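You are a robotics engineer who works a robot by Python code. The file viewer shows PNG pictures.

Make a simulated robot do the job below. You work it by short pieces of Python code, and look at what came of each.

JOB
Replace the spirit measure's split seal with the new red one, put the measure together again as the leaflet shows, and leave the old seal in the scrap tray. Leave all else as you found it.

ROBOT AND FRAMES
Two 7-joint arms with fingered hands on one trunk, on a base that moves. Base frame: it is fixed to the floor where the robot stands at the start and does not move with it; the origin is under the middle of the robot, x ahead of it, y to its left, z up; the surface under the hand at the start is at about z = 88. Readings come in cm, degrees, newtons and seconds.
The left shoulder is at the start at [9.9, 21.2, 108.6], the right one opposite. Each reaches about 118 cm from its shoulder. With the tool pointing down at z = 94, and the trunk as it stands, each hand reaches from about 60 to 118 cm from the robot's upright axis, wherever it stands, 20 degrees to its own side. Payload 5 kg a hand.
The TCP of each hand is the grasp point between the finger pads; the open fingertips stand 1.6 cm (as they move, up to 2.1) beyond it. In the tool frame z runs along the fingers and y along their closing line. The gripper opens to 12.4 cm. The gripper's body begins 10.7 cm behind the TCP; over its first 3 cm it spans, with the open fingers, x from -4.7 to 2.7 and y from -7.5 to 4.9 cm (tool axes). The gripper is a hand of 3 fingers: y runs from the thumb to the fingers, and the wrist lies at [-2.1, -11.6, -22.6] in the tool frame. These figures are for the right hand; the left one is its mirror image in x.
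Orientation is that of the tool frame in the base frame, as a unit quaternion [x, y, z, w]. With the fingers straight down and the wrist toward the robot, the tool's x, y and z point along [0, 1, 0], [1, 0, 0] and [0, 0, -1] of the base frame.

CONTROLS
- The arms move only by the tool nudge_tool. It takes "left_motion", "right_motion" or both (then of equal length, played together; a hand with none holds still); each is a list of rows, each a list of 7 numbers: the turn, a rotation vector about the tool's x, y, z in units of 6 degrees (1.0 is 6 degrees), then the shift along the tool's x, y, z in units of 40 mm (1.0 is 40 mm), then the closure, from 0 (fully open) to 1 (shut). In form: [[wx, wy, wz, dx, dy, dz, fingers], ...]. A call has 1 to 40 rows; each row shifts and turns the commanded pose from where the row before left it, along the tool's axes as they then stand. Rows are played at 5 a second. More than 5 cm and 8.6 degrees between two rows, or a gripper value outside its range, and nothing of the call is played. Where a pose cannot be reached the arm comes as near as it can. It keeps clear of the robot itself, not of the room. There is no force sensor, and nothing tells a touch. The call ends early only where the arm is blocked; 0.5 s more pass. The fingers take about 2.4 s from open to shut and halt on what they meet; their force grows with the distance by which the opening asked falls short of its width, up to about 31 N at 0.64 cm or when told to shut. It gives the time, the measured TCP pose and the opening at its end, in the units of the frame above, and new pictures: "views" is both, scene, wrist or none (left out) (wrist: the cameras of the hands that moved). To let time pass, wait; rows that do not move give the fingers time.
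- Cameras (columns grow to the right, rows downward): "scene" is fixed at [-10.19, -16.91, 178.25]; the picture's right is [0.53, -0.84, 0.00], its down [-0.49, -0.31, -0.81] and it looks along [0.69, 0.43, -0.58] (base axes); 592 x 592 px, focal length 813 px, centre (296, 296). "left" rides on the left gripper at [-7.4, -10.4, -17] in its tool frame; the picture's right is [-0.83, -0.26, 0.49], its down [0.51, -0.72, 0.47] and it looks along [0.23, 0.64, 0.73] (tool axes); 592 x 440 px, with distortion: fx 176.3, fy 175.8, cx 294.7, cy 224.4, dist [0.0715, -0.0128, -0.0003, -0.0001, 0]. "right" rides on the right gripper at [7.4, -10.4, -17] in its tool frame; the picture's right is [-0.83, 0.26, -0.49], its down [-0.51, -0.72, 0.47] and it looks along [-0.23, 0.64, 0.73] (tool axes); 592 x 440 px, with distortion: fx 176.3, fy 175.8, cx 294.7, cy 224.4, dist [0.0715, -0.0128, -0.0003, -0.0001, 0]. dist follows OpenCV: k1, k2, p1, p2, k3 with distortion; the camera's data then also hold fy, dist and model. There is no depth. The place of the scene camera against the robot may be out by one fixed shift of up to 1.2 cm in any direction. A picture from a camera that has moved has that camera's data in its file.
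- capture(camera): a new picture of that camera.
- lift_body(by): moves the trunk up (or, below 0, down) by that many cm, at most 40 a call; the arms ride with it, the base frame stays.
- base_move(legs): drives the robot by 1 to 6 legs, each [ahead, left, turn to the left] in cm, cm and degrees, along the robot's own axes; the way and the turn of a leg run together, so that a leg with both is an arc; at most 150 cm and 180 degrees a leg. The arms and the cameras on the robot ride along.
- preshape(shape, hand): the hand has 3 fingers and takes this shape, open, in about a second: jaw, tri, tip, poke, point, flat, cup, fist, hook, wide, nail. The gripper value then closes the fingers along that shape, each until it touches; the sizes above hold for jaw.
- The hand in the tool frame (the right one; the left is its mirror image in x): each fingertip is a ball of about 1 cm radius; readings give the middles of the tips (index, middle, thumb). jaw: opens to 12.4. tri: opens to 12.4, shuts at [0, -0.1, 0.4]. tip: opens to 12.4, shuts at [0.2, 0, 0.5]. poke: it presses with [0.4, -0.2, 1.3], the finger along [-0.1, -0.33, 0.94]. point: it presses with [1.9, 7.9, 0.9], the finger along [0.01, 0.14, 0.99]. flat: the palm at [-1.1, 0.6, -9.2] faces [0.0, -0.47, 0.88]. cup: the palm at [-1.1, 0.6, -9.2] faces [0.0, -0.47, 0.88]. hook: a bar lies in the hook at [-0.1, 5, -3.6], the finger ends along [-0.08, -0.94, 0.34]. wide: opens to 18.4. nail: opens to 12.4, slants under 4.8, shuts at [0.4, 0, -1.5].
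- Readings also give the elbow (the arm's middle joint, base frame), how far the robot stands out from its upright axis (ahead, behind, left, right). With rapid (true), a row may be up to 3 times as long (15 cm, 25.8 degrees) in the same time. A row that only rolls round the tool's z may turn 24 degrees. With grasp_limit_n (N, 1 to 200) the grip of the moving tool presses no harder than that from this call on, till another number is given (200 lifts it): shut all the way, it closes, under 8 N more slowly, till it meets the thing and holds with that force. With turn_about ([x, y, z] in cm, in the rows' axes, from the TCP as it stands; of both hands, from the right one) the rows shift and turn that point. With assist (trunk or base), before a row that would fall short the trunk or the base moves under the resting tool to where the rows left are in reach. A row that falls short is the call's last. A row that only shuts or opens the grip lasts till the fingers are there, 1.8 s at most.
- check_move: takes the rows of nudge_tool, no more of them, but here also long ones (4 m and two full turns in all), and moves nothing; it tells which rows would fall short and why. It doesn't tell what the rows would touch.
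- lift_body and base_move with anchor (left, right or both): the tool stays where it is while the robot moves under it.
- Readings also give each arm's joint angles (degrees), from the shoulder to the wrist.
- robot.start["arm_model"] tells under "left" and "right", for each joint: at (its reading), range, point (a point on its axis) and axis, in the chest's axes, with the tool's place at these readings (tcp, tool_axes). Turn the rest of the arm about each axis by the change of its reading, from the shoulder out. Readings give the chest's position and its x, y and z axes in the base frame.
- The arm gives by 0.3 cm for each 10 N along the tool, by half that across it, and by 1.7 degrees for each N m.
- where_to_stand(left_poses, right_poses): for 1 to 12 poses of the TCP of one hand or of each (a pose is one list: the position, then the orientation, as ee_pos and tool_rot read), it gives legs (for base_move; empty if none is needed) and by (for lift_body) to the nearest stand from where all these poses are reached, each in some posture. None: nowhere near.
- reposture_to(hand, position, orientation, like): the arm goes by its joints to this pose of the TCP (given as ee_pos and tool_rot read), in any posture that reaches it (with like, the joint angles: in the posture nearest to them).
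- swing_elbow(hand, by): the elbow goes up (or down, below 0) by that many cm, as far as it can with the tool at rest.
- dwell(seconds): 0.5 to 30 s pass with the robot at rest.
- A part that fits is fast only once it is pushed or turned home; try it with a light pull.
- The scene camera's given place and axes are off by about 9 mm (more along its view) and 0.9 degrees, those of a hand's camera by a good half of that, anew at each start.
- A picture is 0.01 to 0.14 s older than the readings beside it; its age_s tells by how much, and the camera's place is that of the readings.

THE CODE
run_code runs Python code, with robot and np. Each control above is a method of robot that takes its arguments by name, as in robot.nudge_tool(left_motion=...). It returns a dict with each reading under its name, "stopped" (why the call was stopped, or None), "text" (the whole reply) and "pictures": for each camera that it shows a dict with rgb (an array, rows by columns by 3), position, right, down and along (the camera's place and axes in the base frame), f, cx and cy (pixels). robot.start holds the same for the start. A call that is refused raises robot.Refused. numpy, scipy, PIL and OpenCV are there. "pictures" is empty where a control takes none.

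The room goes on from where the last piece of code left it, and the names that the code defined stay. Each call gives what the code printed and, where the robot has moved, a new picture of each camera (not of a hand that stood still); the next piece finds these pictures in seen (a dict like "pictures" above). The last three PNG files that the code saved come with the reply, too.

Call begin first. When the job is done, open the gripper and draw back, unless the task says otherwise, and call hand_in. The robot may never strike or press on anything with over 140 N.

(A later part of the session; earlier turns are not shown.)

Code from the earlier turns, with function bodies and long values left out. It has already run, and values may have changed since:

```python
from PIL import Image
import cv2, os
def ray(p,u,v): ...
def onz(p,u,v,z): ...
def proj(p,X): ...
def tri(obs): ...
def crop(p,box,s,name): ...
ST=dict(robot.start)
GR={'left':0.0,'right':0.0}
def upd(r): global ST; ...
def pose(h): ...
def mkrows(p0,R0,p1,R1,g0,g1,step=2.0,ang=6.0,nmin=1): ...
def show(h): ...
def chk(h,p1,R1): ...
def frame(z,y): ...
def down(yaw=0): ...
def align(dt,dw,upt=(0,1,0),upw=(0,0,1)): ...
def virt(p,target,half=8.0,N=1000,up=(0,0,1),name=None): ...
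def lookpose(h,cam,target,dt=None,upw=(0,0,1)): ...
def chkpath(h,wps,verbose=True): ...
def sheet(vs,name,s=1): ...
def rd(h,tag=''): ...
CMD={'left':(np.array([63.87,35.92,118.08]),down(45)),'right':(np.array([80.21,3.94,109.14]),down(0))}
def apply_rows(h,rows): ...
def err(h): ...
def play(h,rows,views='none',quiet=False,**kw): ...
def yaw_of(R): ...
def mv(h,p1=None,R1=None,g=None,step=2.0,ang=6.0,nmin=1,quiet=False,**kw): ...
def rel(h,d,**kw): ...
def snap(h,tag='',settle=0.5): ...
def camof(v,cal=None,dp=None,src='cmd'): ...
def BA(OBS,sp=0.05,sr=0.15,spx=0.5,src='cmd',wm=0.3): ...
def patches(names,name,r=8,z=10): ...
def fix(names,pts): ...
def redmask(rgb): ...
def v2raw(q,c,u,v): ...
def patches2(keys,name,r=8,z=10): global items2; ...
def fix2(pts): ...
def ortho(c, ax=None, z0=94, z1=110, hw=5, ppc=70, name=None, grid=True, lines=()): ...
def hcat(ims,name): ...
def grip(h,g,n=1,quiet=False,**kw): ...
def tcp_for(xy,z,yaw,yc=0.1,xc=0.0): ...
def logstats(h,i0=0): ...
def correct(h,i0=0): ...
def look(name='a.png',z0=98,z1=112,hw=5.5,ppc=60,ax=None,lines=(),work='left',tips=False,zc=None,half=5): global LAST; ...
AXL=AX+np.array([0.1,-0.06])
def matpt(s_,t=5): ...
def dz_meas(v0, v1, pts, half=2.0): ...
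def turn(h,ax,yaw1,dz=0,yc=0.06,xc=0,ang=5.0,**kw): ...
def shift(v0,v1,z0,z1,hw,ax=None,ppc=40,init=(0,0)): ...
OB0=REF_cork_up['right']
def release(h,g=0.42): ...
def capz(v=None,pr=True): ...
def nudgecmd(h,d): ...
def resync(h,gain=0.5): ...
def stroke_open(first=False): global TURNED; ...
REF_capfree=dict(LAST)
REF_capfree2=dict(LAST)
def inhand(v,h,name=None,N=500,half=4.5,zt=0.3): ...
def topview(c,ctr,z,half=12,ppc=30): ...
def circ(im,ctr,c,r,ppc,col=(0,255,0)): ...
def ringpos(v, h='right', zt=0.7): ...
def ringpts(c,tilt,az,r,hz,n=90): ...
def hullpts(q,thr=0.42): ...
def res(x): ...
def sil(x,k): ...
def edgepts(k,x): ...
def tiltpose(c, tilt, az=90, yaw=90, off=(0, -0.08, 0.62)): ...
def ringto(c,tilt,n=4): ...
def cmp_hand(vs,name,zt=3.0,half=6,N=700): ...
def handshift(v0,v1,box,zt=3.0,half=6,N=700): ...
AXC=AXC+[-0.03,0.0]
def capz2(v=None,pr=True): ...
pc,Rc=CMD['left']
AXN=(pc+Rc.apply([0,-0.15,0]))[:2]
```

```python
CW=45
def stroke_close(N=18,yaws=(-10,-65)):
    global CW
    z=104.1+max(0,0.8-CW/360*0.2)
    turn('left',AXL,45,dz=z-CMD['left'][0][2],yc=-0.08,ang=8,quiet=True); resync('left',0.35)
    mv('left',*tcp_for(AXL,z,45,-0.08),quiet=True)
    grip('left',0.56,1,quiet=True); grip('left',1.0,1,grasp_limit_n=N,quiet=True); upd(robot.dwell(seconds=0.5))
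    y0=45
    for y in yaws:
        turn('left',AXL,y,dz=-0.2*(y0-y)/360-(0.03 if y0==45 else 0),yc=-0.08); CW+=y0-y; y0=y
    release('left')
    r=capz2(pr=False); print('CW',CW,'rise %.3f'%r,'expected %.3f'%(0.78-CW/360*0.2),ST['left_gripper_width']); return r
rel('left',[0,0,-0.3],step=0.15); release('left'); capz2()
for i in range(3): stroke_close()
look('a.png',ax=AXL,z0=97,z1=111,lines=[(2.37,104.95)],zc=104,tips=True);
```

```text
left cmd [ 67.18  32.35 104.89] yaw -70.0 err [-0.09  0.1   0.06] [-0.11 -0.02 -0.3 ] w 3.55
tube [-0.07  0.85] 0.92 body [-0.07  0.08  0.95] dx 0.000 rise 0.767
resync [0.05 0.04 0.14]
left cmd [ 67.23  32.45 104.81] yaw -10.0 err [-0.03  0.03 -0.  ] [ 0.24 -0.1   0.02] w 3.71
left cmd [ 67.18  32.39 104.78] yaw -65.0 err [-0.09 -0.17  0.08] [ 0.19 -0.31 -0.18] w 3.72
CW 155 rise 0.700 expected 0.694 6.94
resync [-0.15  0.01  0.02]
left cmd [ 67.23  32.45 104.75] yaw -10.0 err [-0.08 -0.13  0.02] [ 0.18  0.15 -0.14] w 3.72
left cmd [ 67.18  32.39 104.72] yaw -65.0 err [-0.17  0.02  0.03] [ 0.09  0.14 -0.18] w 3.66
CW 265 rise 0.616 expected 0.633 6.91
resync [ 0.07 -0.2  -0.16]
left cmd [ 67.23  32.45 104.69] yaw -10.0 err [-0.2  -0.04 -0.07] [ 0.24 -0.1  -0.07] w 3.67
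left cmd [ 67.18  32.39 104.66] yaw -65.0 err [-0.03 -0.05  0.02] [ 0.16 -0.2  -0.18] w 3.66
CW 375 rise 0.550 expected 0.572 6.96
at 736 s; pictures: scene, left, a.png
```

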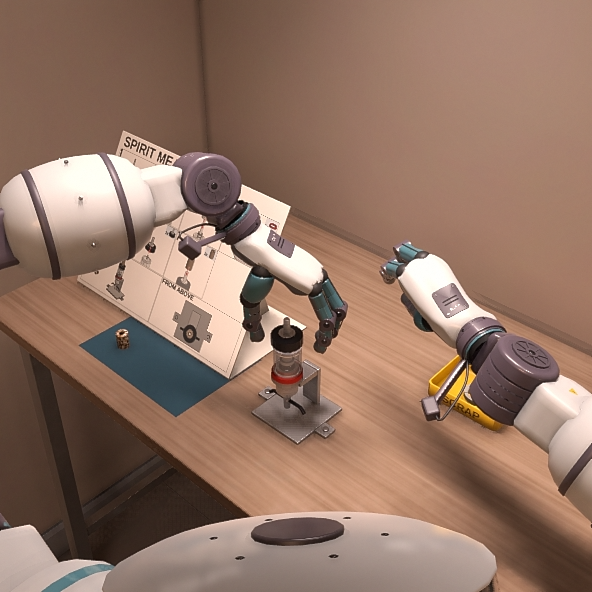

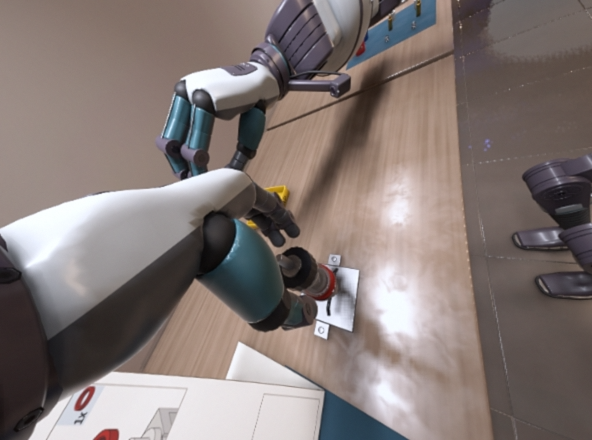

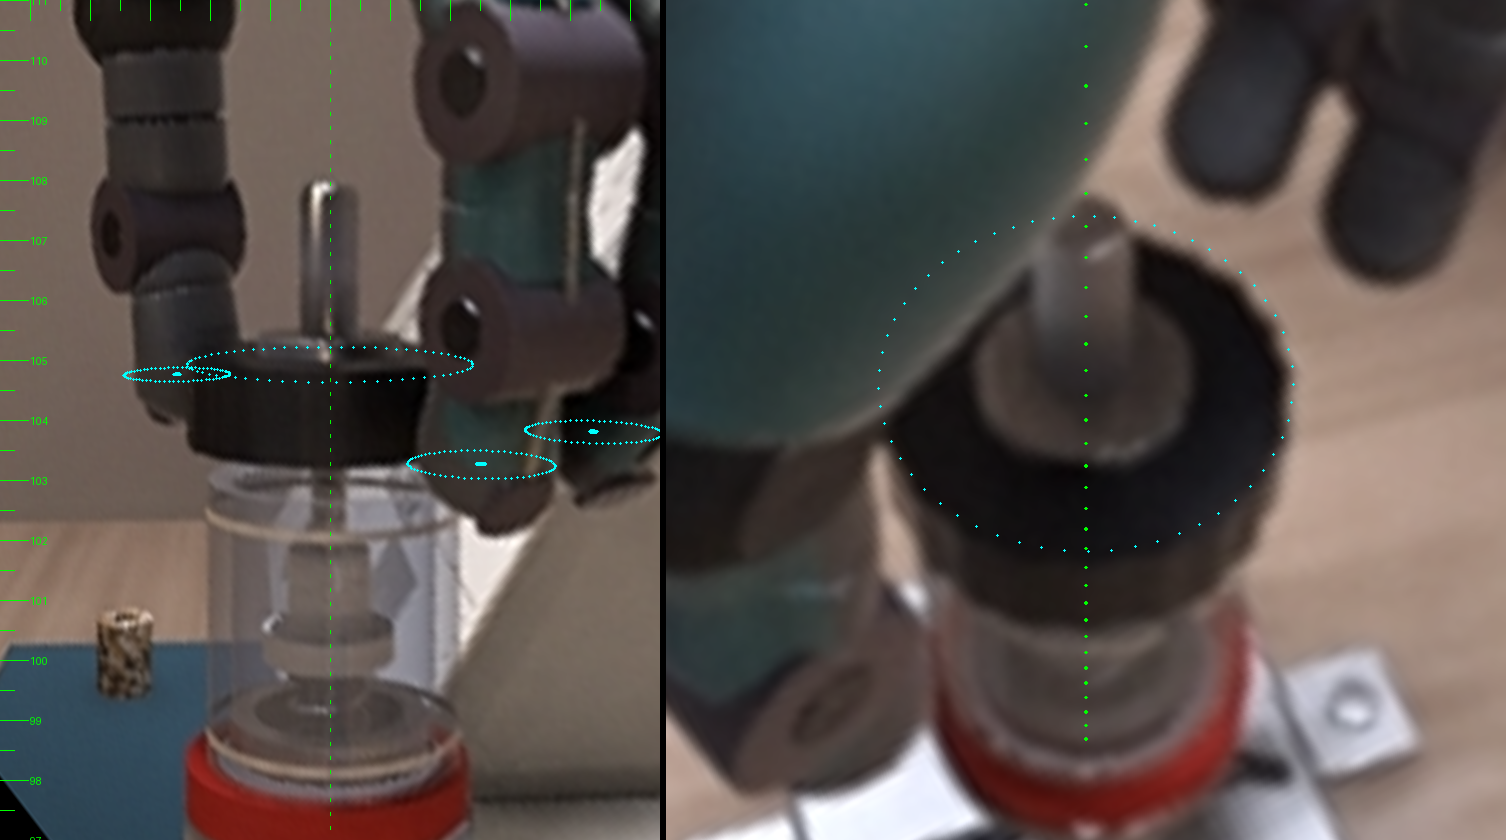

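```python
for i in range(4):
    r=stroke_close()
    if abs(r-(0.78-CW/360*0.2))>0.08: break
look('a.png',ax=AXL,z0=97,z1=111,lines=[(2.37,104.7)],zc=104,tips=True);
```

```text
resync [ 0.17 -0.1  -0.18]
left cmd [ 67.23  32.45 104.63] yaw -10.0 err [ 0.02 -0.19 -0.03] [ 0.34  0.13 -0.23] w 3.68
left cmd [ 67.18  32.39 104.6 ] yaw -65.0 err [-0.16 -0.06 -0.01] [-0.25  0.06 -0.04] w 3.52
CW 485 rise 0.483 expected 0.511 6.92
resync [ 0.05 -0.27 -0.17]
left cmd [ 67.23  32.45 104.57] yaw -10.0 err [-0.17  0.06  0.08] [ 0.    0.   -0.14] w 3.76
left cmd [ 67.18  32.39 104.54] yaw -65.0 err [-0.24  0.21 -0.15] [-0.01 -0.47  0.07] w 3.73
CW 595 rise 0.433 expected 0.449 6.89
resync [-0.23 -0.31 -0.01]
left cmd [ 67.23  32.45 104.51] yaw -10.0 err [-0.24 -0.14 -0.1 ] [ 0.26  0.22 -0.14] w 3.72
left cmd [ 67.18  32.39 104.48] yaw -65.0 err [-0.25  0.04  0.12] [ 0.19 -0.31 -0.18] w 3.67
CW 705 rise 0.383 expected 0.388 6.93
resync [-0.1  -0.19 -0.24]
left cmd [ 67.23  32.45 104.45] yaw -10.0 err [-0.17 -0.21 -0.04] [ 0.07 -0.09  0.02] w 3.78
left cmd [ 67.18  32.39 104.42] yaw -65.0 err [-0.25  0.07 -0.11] [ 0.3  -0.29  0.07] w 3.78
CW 815 rise 0.316 expected 0.327 6.88
at 799 s; pictures: scene, left, a.png
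```

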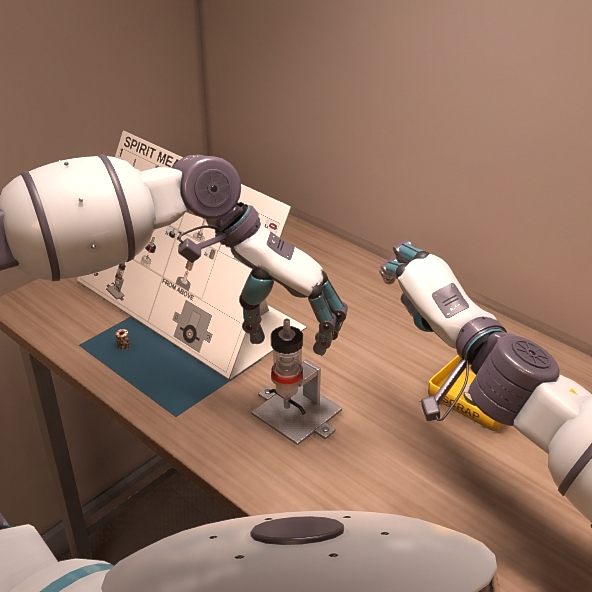

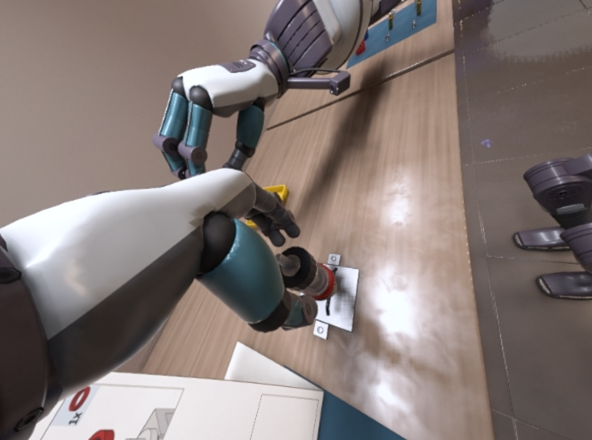

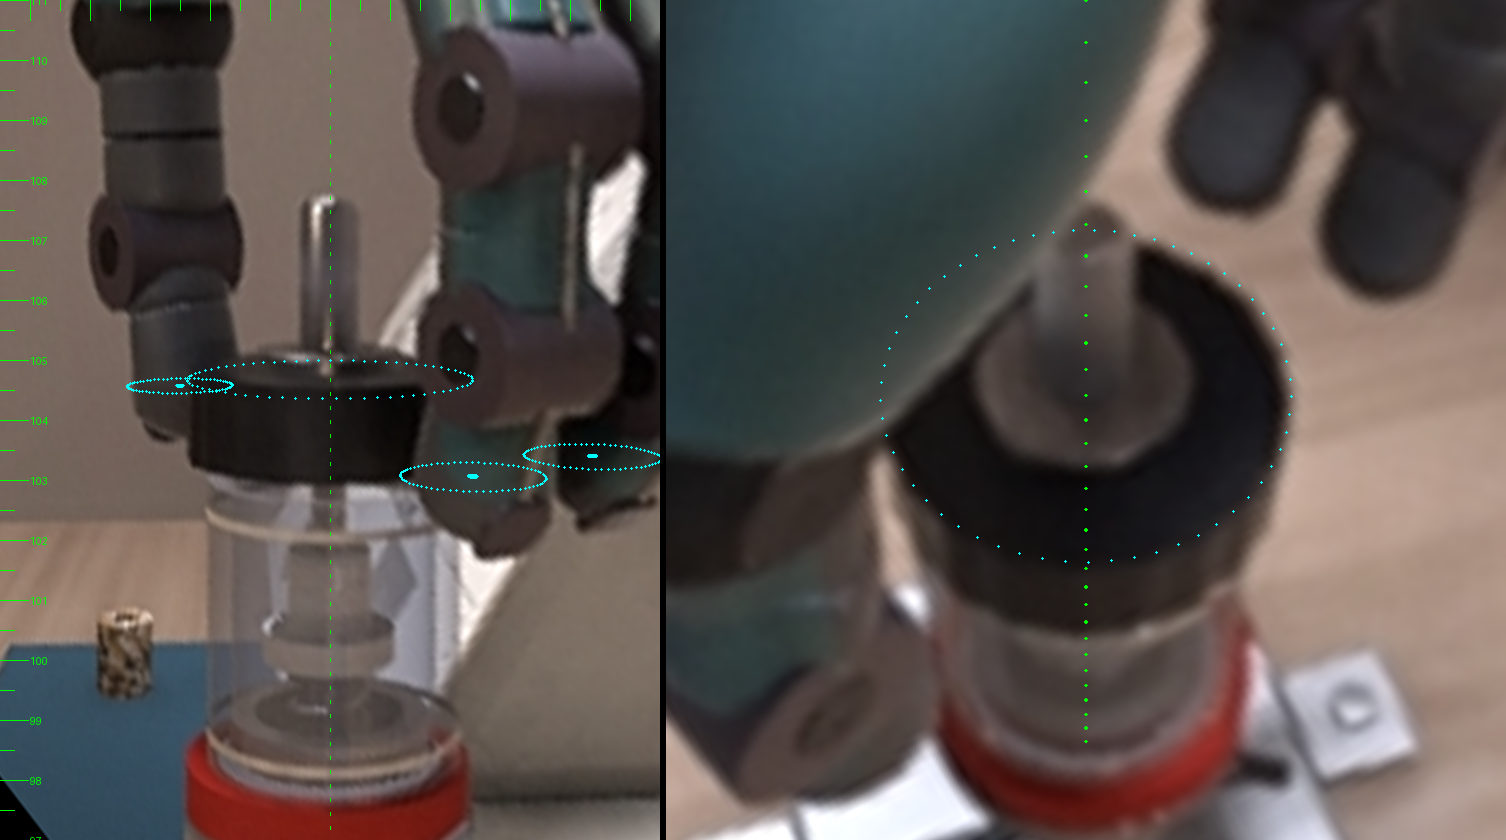

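```python
for i in range(4):
    r=stroke_close()
    if abs(r-(0.78-CW/360*0.2))>0.08: break
look('a.png',ax=AXL,z0=97,z1=111,lines=[(2.37,104.5)],zc=104,tips=True);
```

```text
resync [-0.09 -0.21 -0.16]
left cmd [ 67.23  32.45 104.39] yaw -10.0 err [-0.11 -0.21 -0.2 ] [-0.03 -0.32 -0.07] w 3.74
left cmd [ 67.18  32.39 104.36] yaw -65.0 err [-0.35 -0.1  -0.1 ] [ 0.16 -0.2   0.07] w 3.71
CW 925 rise 0.266 expected 0.266 6.95
resync [-0.07 -0.16 -0.13]
left cmd [ 67.23  32.45 104.33] yaw -10.0 err [-0.16  0.05 -0.14] [0.12 0.4  0.34] w 3.67
left cmd [ 67.18  32.39 104.3 ] yaw -65.0 err [-0.27 -0.08 -0.23] [0.22 0.05 0.29] w 3.56
CW 1035 rise 0.200 expected 0.205 6.91
resync [ 0.13 -0.3  -0.16]
left cmd [ 67.23  32.45 104.26] yaw -10.0 err [-0.1  -0.13  0.06] [0.01 0.16 0.18] w 3.78
left cmd [ 67.18  32.39 104.23] yaw -65.0 err [-0.21 -0.09  0.05] [ 0.14 -0.09  0.07] w 3.77
CW 1145 rise 0.133 expected 0.144 6.99
resync [ 0.1  -0.06 -0.15]
left cmd [ 67.23  32.45 104.2 ] yaw -10.0 err [-0.15 -0.18 -0.17] [ 0.47 -0.2   0.18] w 3.76
left cmd [ 67.18  32.39 104.17] yaw -65.0 err [-0.21 -0.14 -0.09] [ 0.14 -0.09  0.18] w 3.69
CW 1255 rise 0.066 expected 0.083 7.09
at 861 s; pictures: scene, a.png
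```

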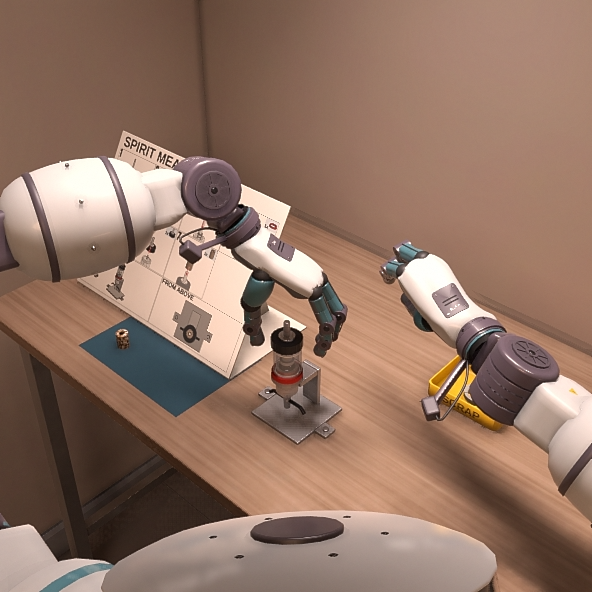

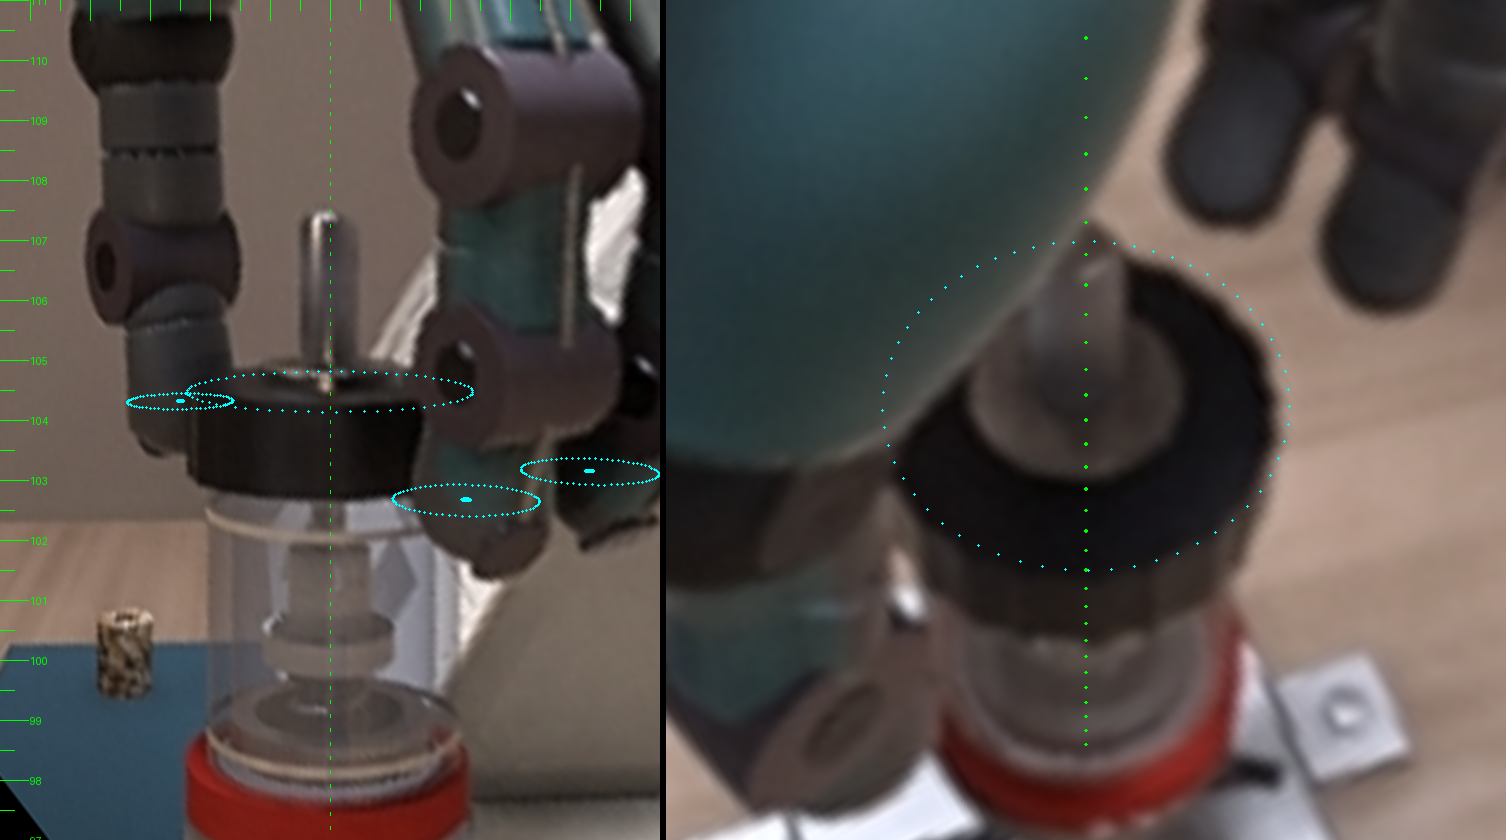

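```python
def stroke_fine(N=18,step=22,stop=0.9):
    global CW
    z=104.12
    turn('left',AXL,45,dz=z-CMD['left'][0][2],yc=-0.08,ang=8,quiet=True); resync('left',0.3)
    mv('left',*tcp_for(AXL,z,45,-0.08),quiet=True)
    grip('left',0.56,1,quiet=True); grip('left',1.0,1,grasp_limit_n=N,quiet=True); upd(robot.dwell(seconds=0.5))
    print('start',err('left')[1],ST['left_fingertips'])
    y=45;vs=[snap('left',settle=0)]
    while y>-64:
        y-=step; turn('left',AXL,y,dz=-0.012,yc=-0.08,ang=4,quiet=True); CW+=step
        vs.append(snap('left')); e=err('left')[1]
        print(CW,'yaw',y,'lag',e,ST['left_fingertips'],ST['left_gripper_width'])
        if e[2]>stop: break
    return vs
vs=stroke_fine(); release('left'); capz2()
hcat([inhand(v,'left',N=300,half=3.3,zt=0.3) for v in vs],'a.png')
```

```text
resync [-0.02 -0.1  -0.03]
start [0.09 0.21 0.23] [[-1.25, 2.58, 0.46], [1.15, 2.78, 0.49], [0.01, -3.14, 0.38]]
1277 yaw 23 lag [ 0.13 -0.22  0.16] [[-1.17, 2.48, 0.57], [1.15, 2.78, 0.49], [0.01, -3.12, 0.3]] 3.69
1299 yaw 1 lag [0.32 0.16 0.13] [[-1.17, 2.48, 0.57], [1.18, 2.82, 0.4], [-0.06, -3.21, 0.44]] 3.64
1321 yaw -21 lag [ 0.22 -0.12  0.54] [[-1.17, 2.48, 0.57], [1.27, 2.72, 0.37], [-0.09, -3.22, 0.45]] 3.61
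1343 yaw -43 lag [0.22 0.35 0.54] [[-1.15, 2.43, 0.52], [1.27, 2.72, 0.37], [-0.05, -3.19, 0.39]] 3.57
1365 yaw -65 lag [ 0.14 -0.09  0.18] [[-1.32, 2.43, 0.49], [1.27, 2.72, 0.37], [-0.09, -3.17, 0.43]] 3.65
tube [-0.03  0.08] 0.97 body [-0.05  0.07  0.97] dx 0.017 rise 0.016
at 881 s; pictures: scene, a.png
```

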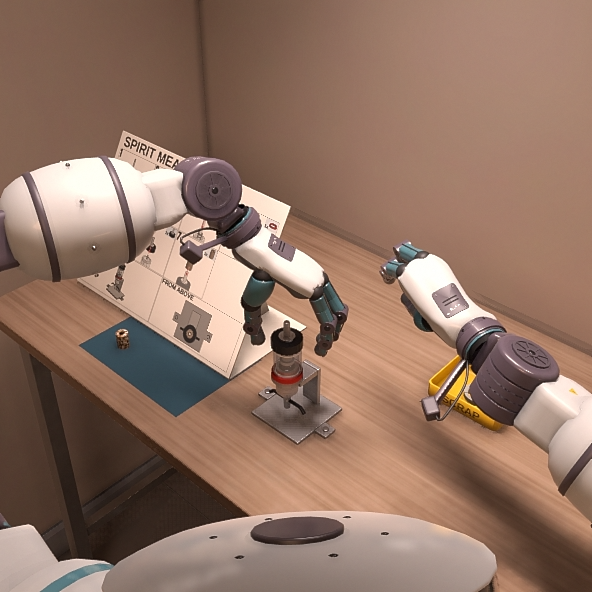

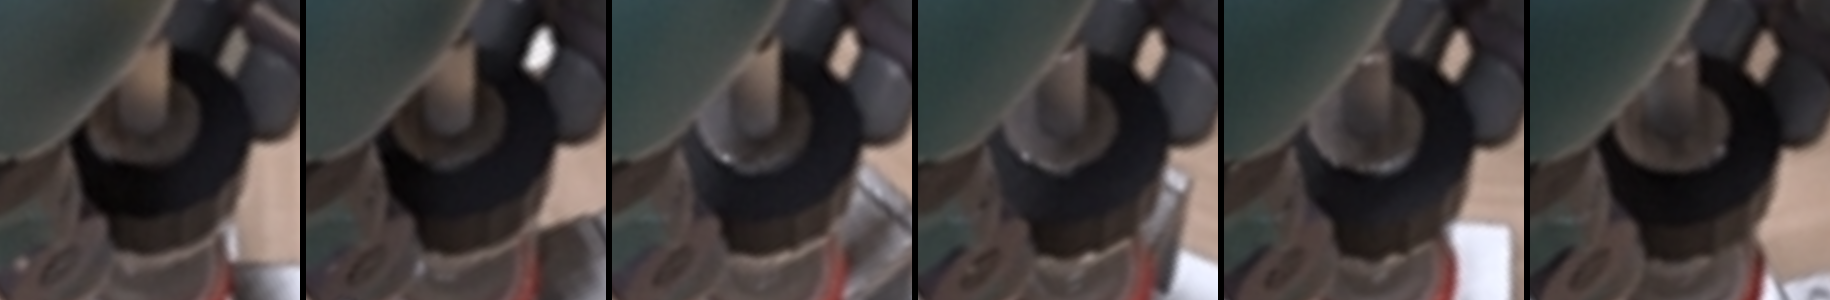

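```python
vs=stroke_fine(N=22,step=11,stop=1.1)
def strip(vs,name):
    ims=[]
    for v in vs:
        a=np.array(inhand(v,'left',N=420,half=3.3,zt=0.3)).astype(float)[200:420]
        ims.append(np.clip(255*(a/255)**0.6,0,255).astype(np.uint8))
    while len(ims)%4: ims.append(np.zeros_like(ims[0]))
    Image.fromarray(np.vstack([np.hstack(ims[i:i+4]) for i in range(0,len(ims),4)])).save(name)
strip(vs,'a.png')
```

```text
resync [ 0.03 -0.21 -0.15]
start [0.09 0.21 0.08] [[-1.19, 2.55, 0.49], [1.23, 3.0, 0.44], [-0.09, -3.01, 0.28]]
1376 yaw 34 lag [0.05 0.1  0.31] [[-1.19, 2.55, 0.49], [1.23, 2.93, 0.5], [-0.09, -3.01, 0.28]] 3.79
1387 yaw 23 lag [0.16 0.03 0.41] [[-1.19, 2.55, 0.49], [1.23, 2.93, 0.5], [-0.01, -2.95, 0.27]] 3.62
1398 yaw 12 lag [-0.06 -0.25  0.34] [[-1.16, 2.47, 0.42], [1.24, 2.8, 0.49], [0.07, -3.04, 0.3]] 3.66
1409 yaw 1 lag [ 0.24 -0.08  0.46] [[-1.16, 2.47, 0.42], [1.24, 2.8, 0.49], [0.07, -3.04, 0.3]] 3.64
1420 yaw -10 lag [ 0.07 -0.09  0.18] [[-1.16, 2.47, 0.42], [1.13, 2.81, 0.4], [-0.1, -3.05, 0.39]] 3.68
1431 yaw -21 lag [ 0.32 -0.06  0.22] [[-1.2, 2.47, 0.52], [1.23, 2.71, 0.56], [-0.1, -3.05, 0.39]] 3.65
1442 yaw -32 lag [0.26 0.01 0.41] [[-1.2, 2.47, 0.52], [1.29, 2.75, 0.43], [-0.28, -3.22, 0.44]] 3.59
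1453 yaw -43 lag [ 0.3  -0.12  0.65] [[-1.2, 2.47, 0.52], [1.18, 2.64, 0.48], [-0.28, -3.22, 0.44]] 3.56
1464 yaw -54 lag [-0.11 -0.04  0.83] [[-1.2, 2.47, 0.52], [1.16, 2.76, 0.34], [-0.16, -3.14, 0.29]] 3.68
1475 yaw -65 lag [ 0.27 -0.17  1.02] [[-1.2, 2.47, 0.52], [1.14, 2.5, 0.38], [-0.28, -3.16, 0.38]] 3.64
at 903 s; pictures: scene, left, a.png
```

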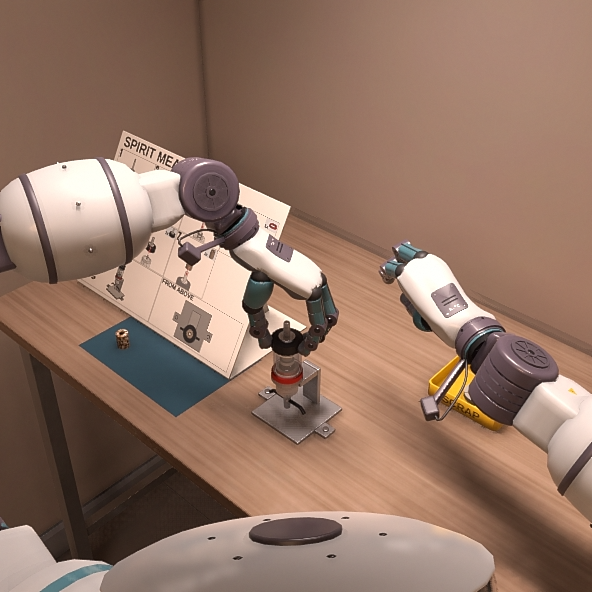

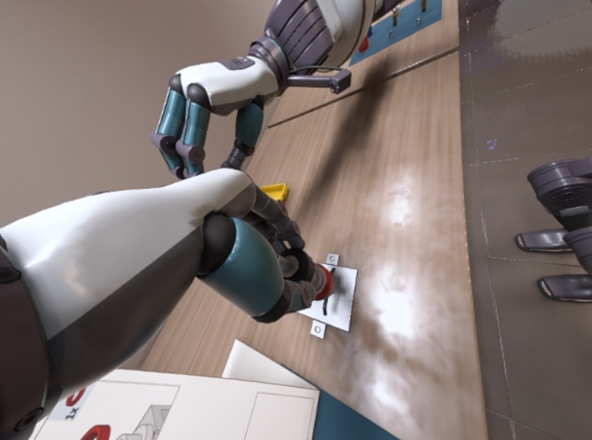

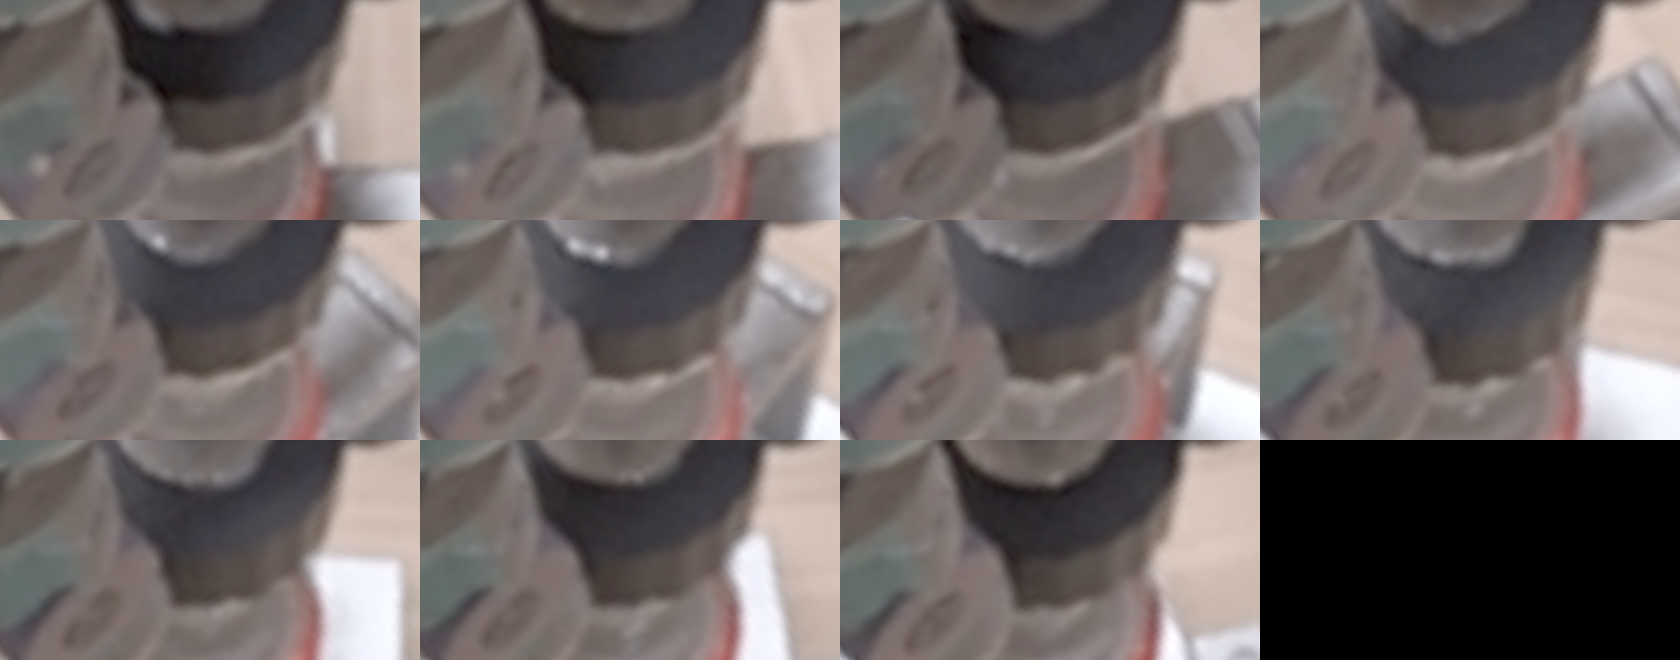

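```python
print(CMD, GR, CW)
show('left')
```

```text
{'left': (array([ 67.18,  32.39, 104.  ]), Rotation.from_matrix(array([[ 0.91,  0.42,  0.  ],
                            [ 0.42, -0.91,  0.  ],
                            [ 0.  ,  0.  , -1.  ]]))), 'right': (array([ 79.66,  20.66, 110.51]), Rotation.from_matrix(array([[-0.77,  0.12,  0.63],
                            [ 0.57,  0.57,  0.59],
                            [-0.29,  0.81, -0.5 ]])))} {'left': 1.0, 'right': 0.85} 1475
left pos [ 66.89  32.3  104.11] z [ 0.    0.01 -1.  ] y [ 0.44 -0.9  -0.  ] w 3.64 J [-0.7, 113.3, 46.7, 106.2, 130.8, -60.9, -37.1] el [24.72, 64.15, 124.07] stop None
at 903 s; pictures: none, as the robot has not moved
```

```python
release('left'); upd(robot.dwell(seconds=0.5))
print(err('left'))
capz2()
look('a.png',z0=96,z1=111,hw=5,ppc=45,ax=AXL)
```

```text
(array([ 0.01, -0.31,  0.15]), array([ 0.16, -0.2 ,  0.18]))
tube [-0.03  0.03] 0.95 body [-0.05  0.05  0.97] dx 0.017 rise -0.017
at 907 s; pictures: scene, left, a.png
```

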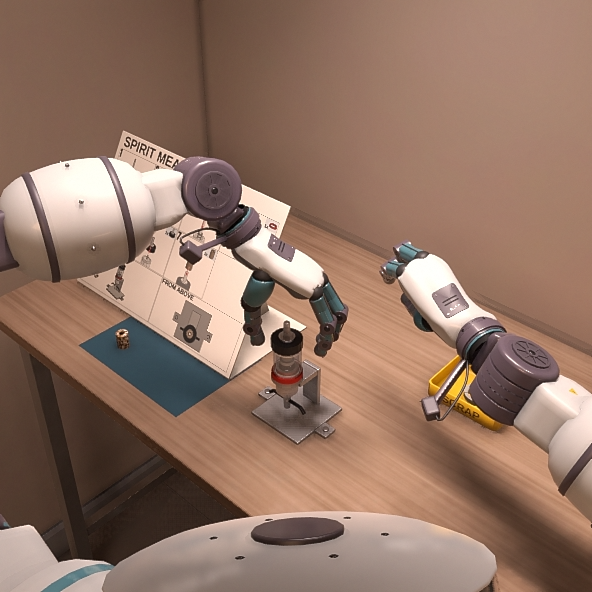

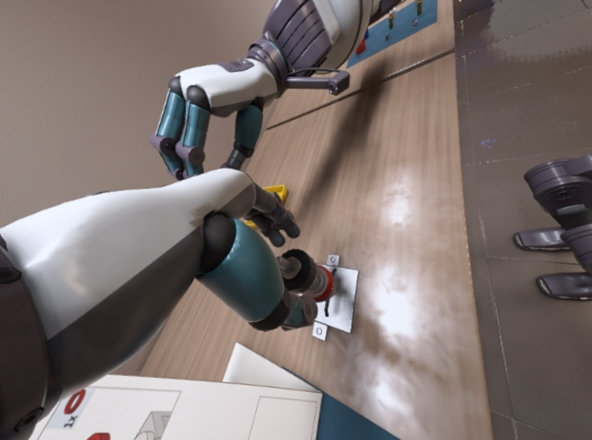

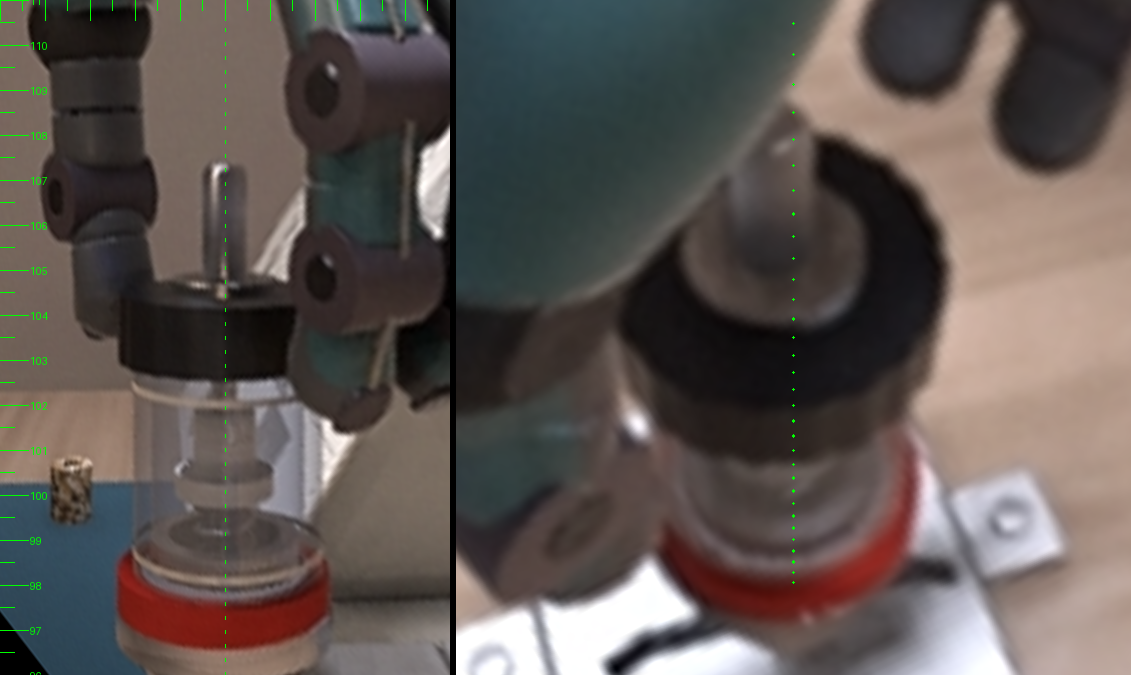

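```python
resync('left',0.5)
vs=stroke_fine(N=24,step=8,stop=1.25)
print(len(vs))
```

```text
resync [ 0.01 -0.3   0.15]
resync [-0.09 -0.2   0.17]
start [0.26 0.02 0.33] [[-1.23, 2.49, 0.51], [1.19, 2.84, 0.46], [0.04, -3.07, 0.3]]
1483 yaw 37 lag [ 0.36 -0.05  0.69] [[-1.2, 2.45, 0.45], [1.31, 2.59, 0.54], [-0.33, -3.07, 0.25]] 3.58
1491 yaw 29 lag [ 0.02 -0.41  1.16] [[-1.26, 2.46, 0.5], [1.31, 2.59, 0.54], [-0.3, -3.0, 0.29]] 3.52
1499 yaw 21 lag [ 0.25 -0.04  1.43] [[-1.33, 2.44, 0.51], [1.31, 2.59, 0.54], [-0.2, -3.15, 0.37]] 3.43
4
at 918 s; pictures: scene, left
```

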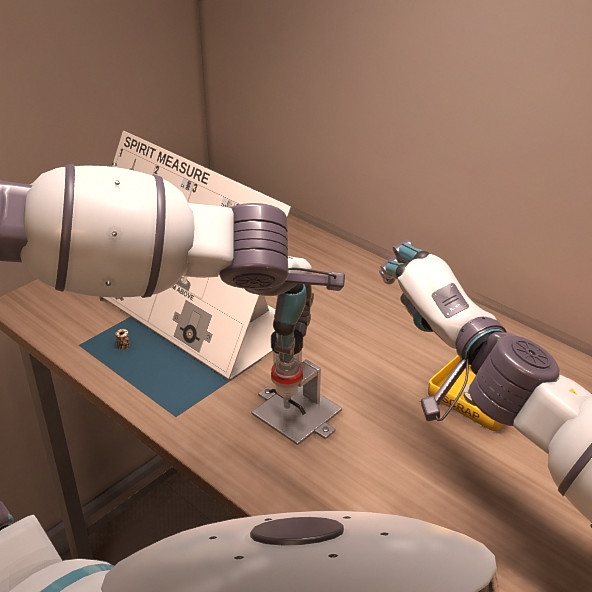

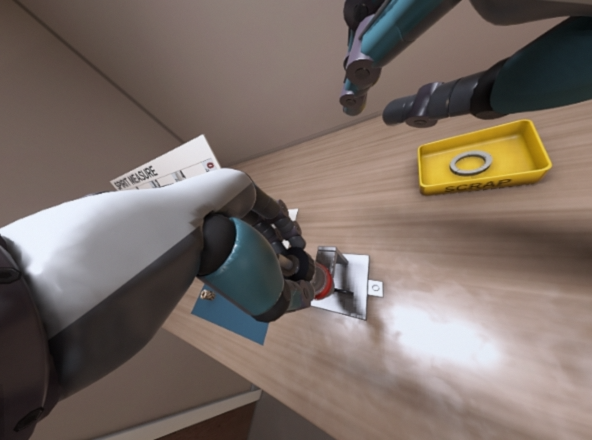

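```python
strip(vs,'a.png')
ims=[]
for v in vs:
    q=virt(camof(v),np.r_[AXL,103.6],3.2,500)
    a=q['rgb'].astype(float)
    ims.append(np.clip(255*(a/255)**0.55,0,255).astype(np.uint8))
Image.fromarray(np.vstack([np.hstack(ims[:2]),np.hstack(ims[2:4])])).save('b.png')
```

```text
at 918 s; pictures: a.png, b.png
```

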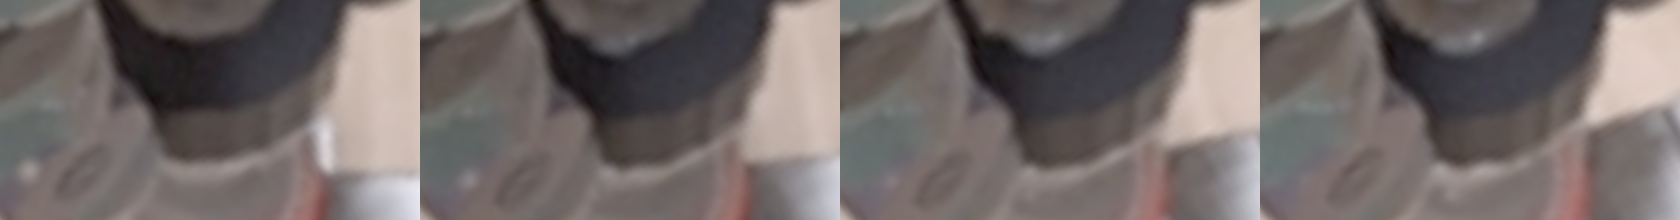

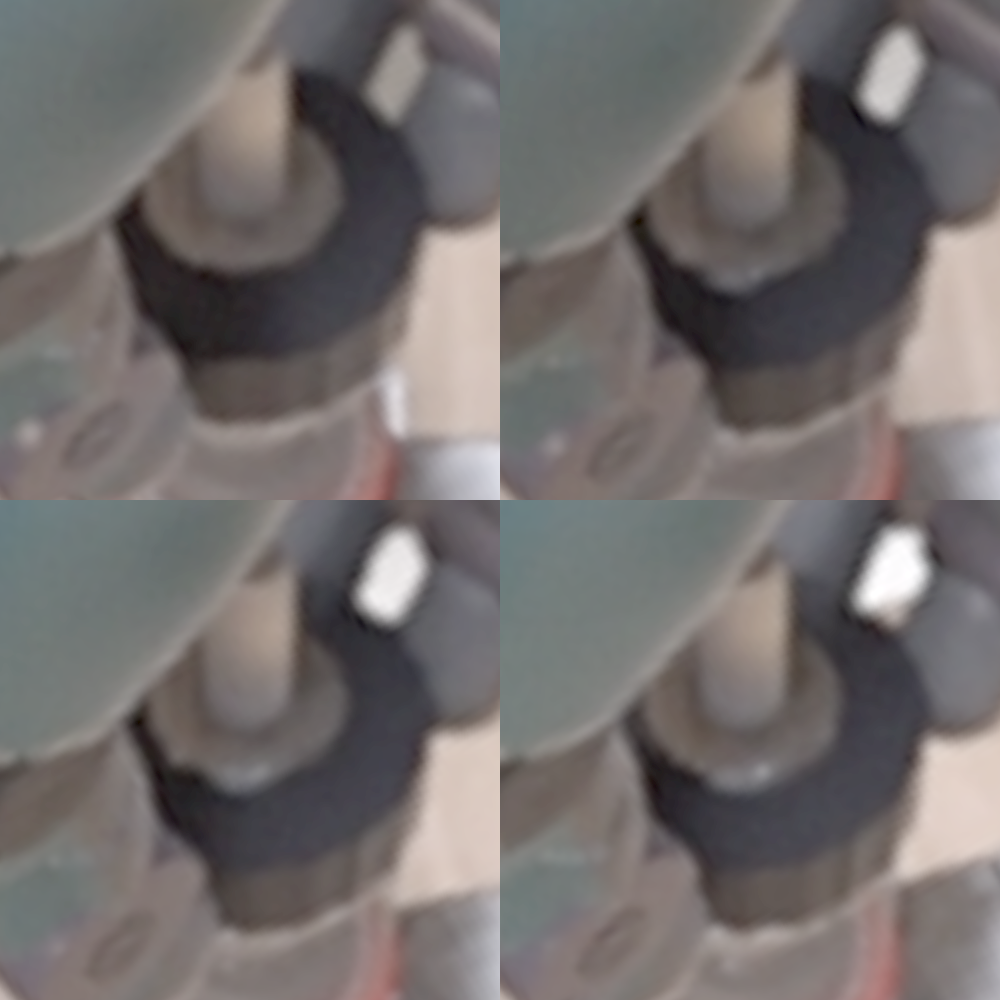

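```python
y=21
for k in range(3):
    y-=6; turn('left',AXL,y,dz=0,yc=-0.08,ang=3,quiet=True); CW+=6
    vs.append(snap('left')); e=err('left')[1]
    print(CW,'yaw',y,'lag',e,ST['left_fingertips'],ST['left_gripper_width'])
    if e[2]>1.9: break
ims=[]
for v in vs[3:]:
    q=virt(camof(v),np.r_[AXL,103.3],2.8,500)
    a=q['rgb'].astype(float)
    ims.append(np.clip(255*(a/255)**0.55*1.3,0,255).astype(np.uint8))
while len(ims)<4: ims.append(ims[0]*0)
Image.fromarray(np.vstack([np.hstack(ims[:2]),np.hstack(ims[2:4])])).save('b.png')
```

```text
1505 yaw 15 lag [0.07 0.09 1.42] [[-1.33, 2.44, 0.51], [1.29, 2.69, 0.54], [-0.2, -3.07, 0.29]] 3.49
1511 yaw 9 lag [0.16 0.01 1.55] [[-1.33, 2.44, 0.51], [1.27, 2.55, 0.54], [-0.2, -3.07, 0.29]] 3.5
1517 yaw 3 lag [ 0.17 -0.16  1.21] [[-1.36, 2.27, 0.49], [1.27, 2.7, 0.5], [-0.2, -3.07, 0.29]] 3.44
at 922 s; pictures: scene, left, b.png
```

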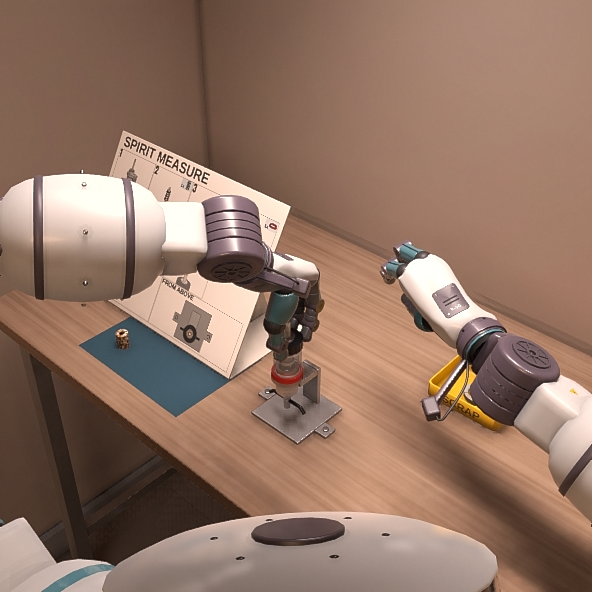

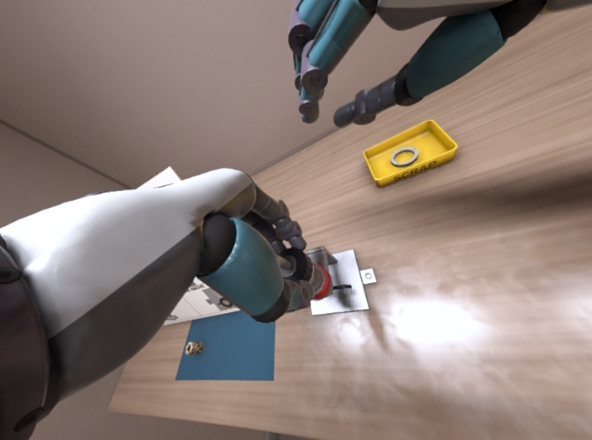

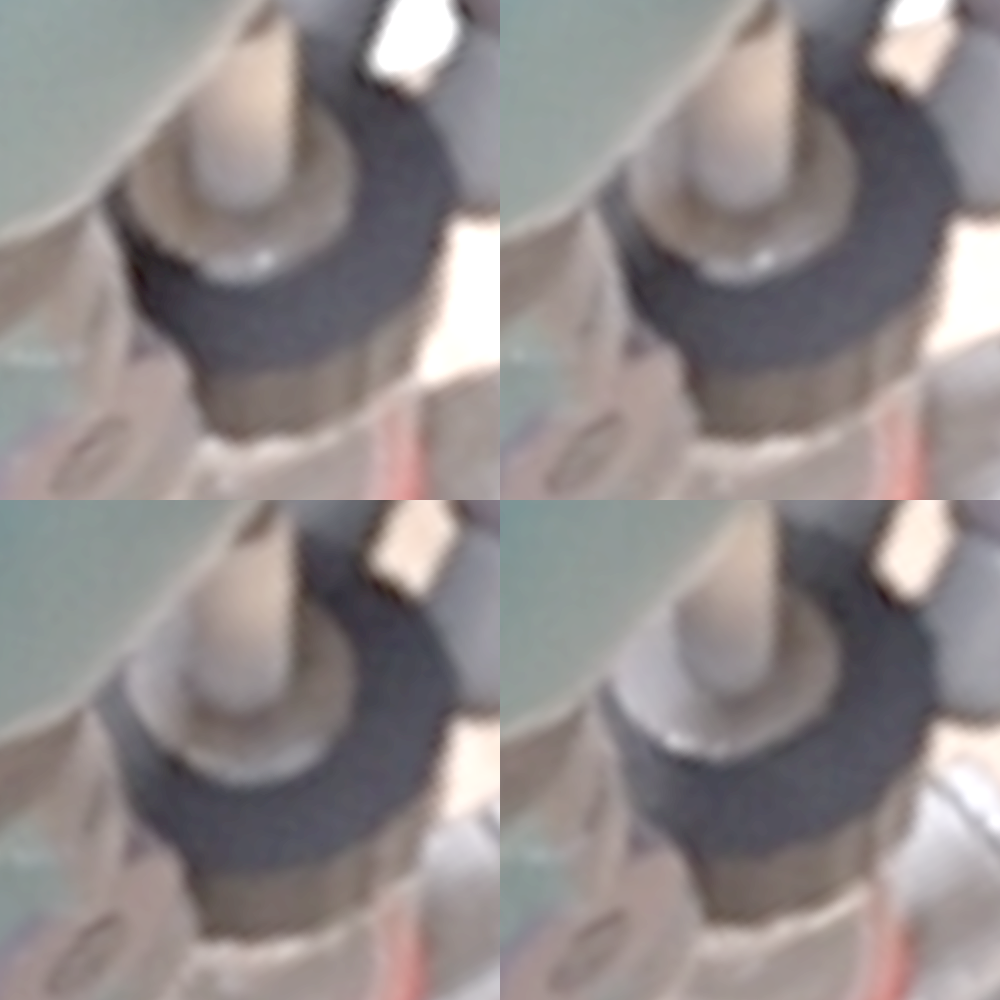

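```python
release('left'); upd(robot.dwell(seconds=0.5))
capz2()
from scipy.ndimage import map_coordinates, gaussian_filter1d
yaws=[45,37,29,21,15,9,3]
rows=[]
for v,y in zip(vs,yaws):
    c=camof(v)
    az0=np.degrees(np.arctan2(*(np.array(c['position'])[:2]-AXL)[::-1]))
    th=np.radians(az0+np.linspace(-50,70,720))
    zs=np.linspace(104.6,102.7,60)
    P_=np.array([[AXL[0]+2.37*np.cos(t),AXL[1]+2.37*np.sin(t),z] for z in zs for t in th])
    uv=proj(c,P_)
    g=c['rgb'].astype(float).mean(2)
    im=map_coordinates(g,[uv[:,1],uv[:,0]],order=3).reshape(60,720)
    hp=im-gaussian_filter1d(im,40,axis=1)
    rows.append(np.clip(128+hp*14,0,255)); rows.append(np.zeros((4,720)))
    print(y,az0)
Image.fromarray(np.vstack(rows).astype(np.uint8)).resize((1440,2*64*len(vs))).save('a.png')
```

```text
tube [-0.02  0.05] 0.78 body [-0.05  0.05  0.96] dx 0.033 rise -0.000
45 -98.09044028897247
37 -106.09044028897253
29 -114.0904402889725
21 -122.09044028897253
15 -128.09044028897247
9 -134.09044028897253
3 -140.0904402889726
at 926 s; pictures: scene, left, a.png
```

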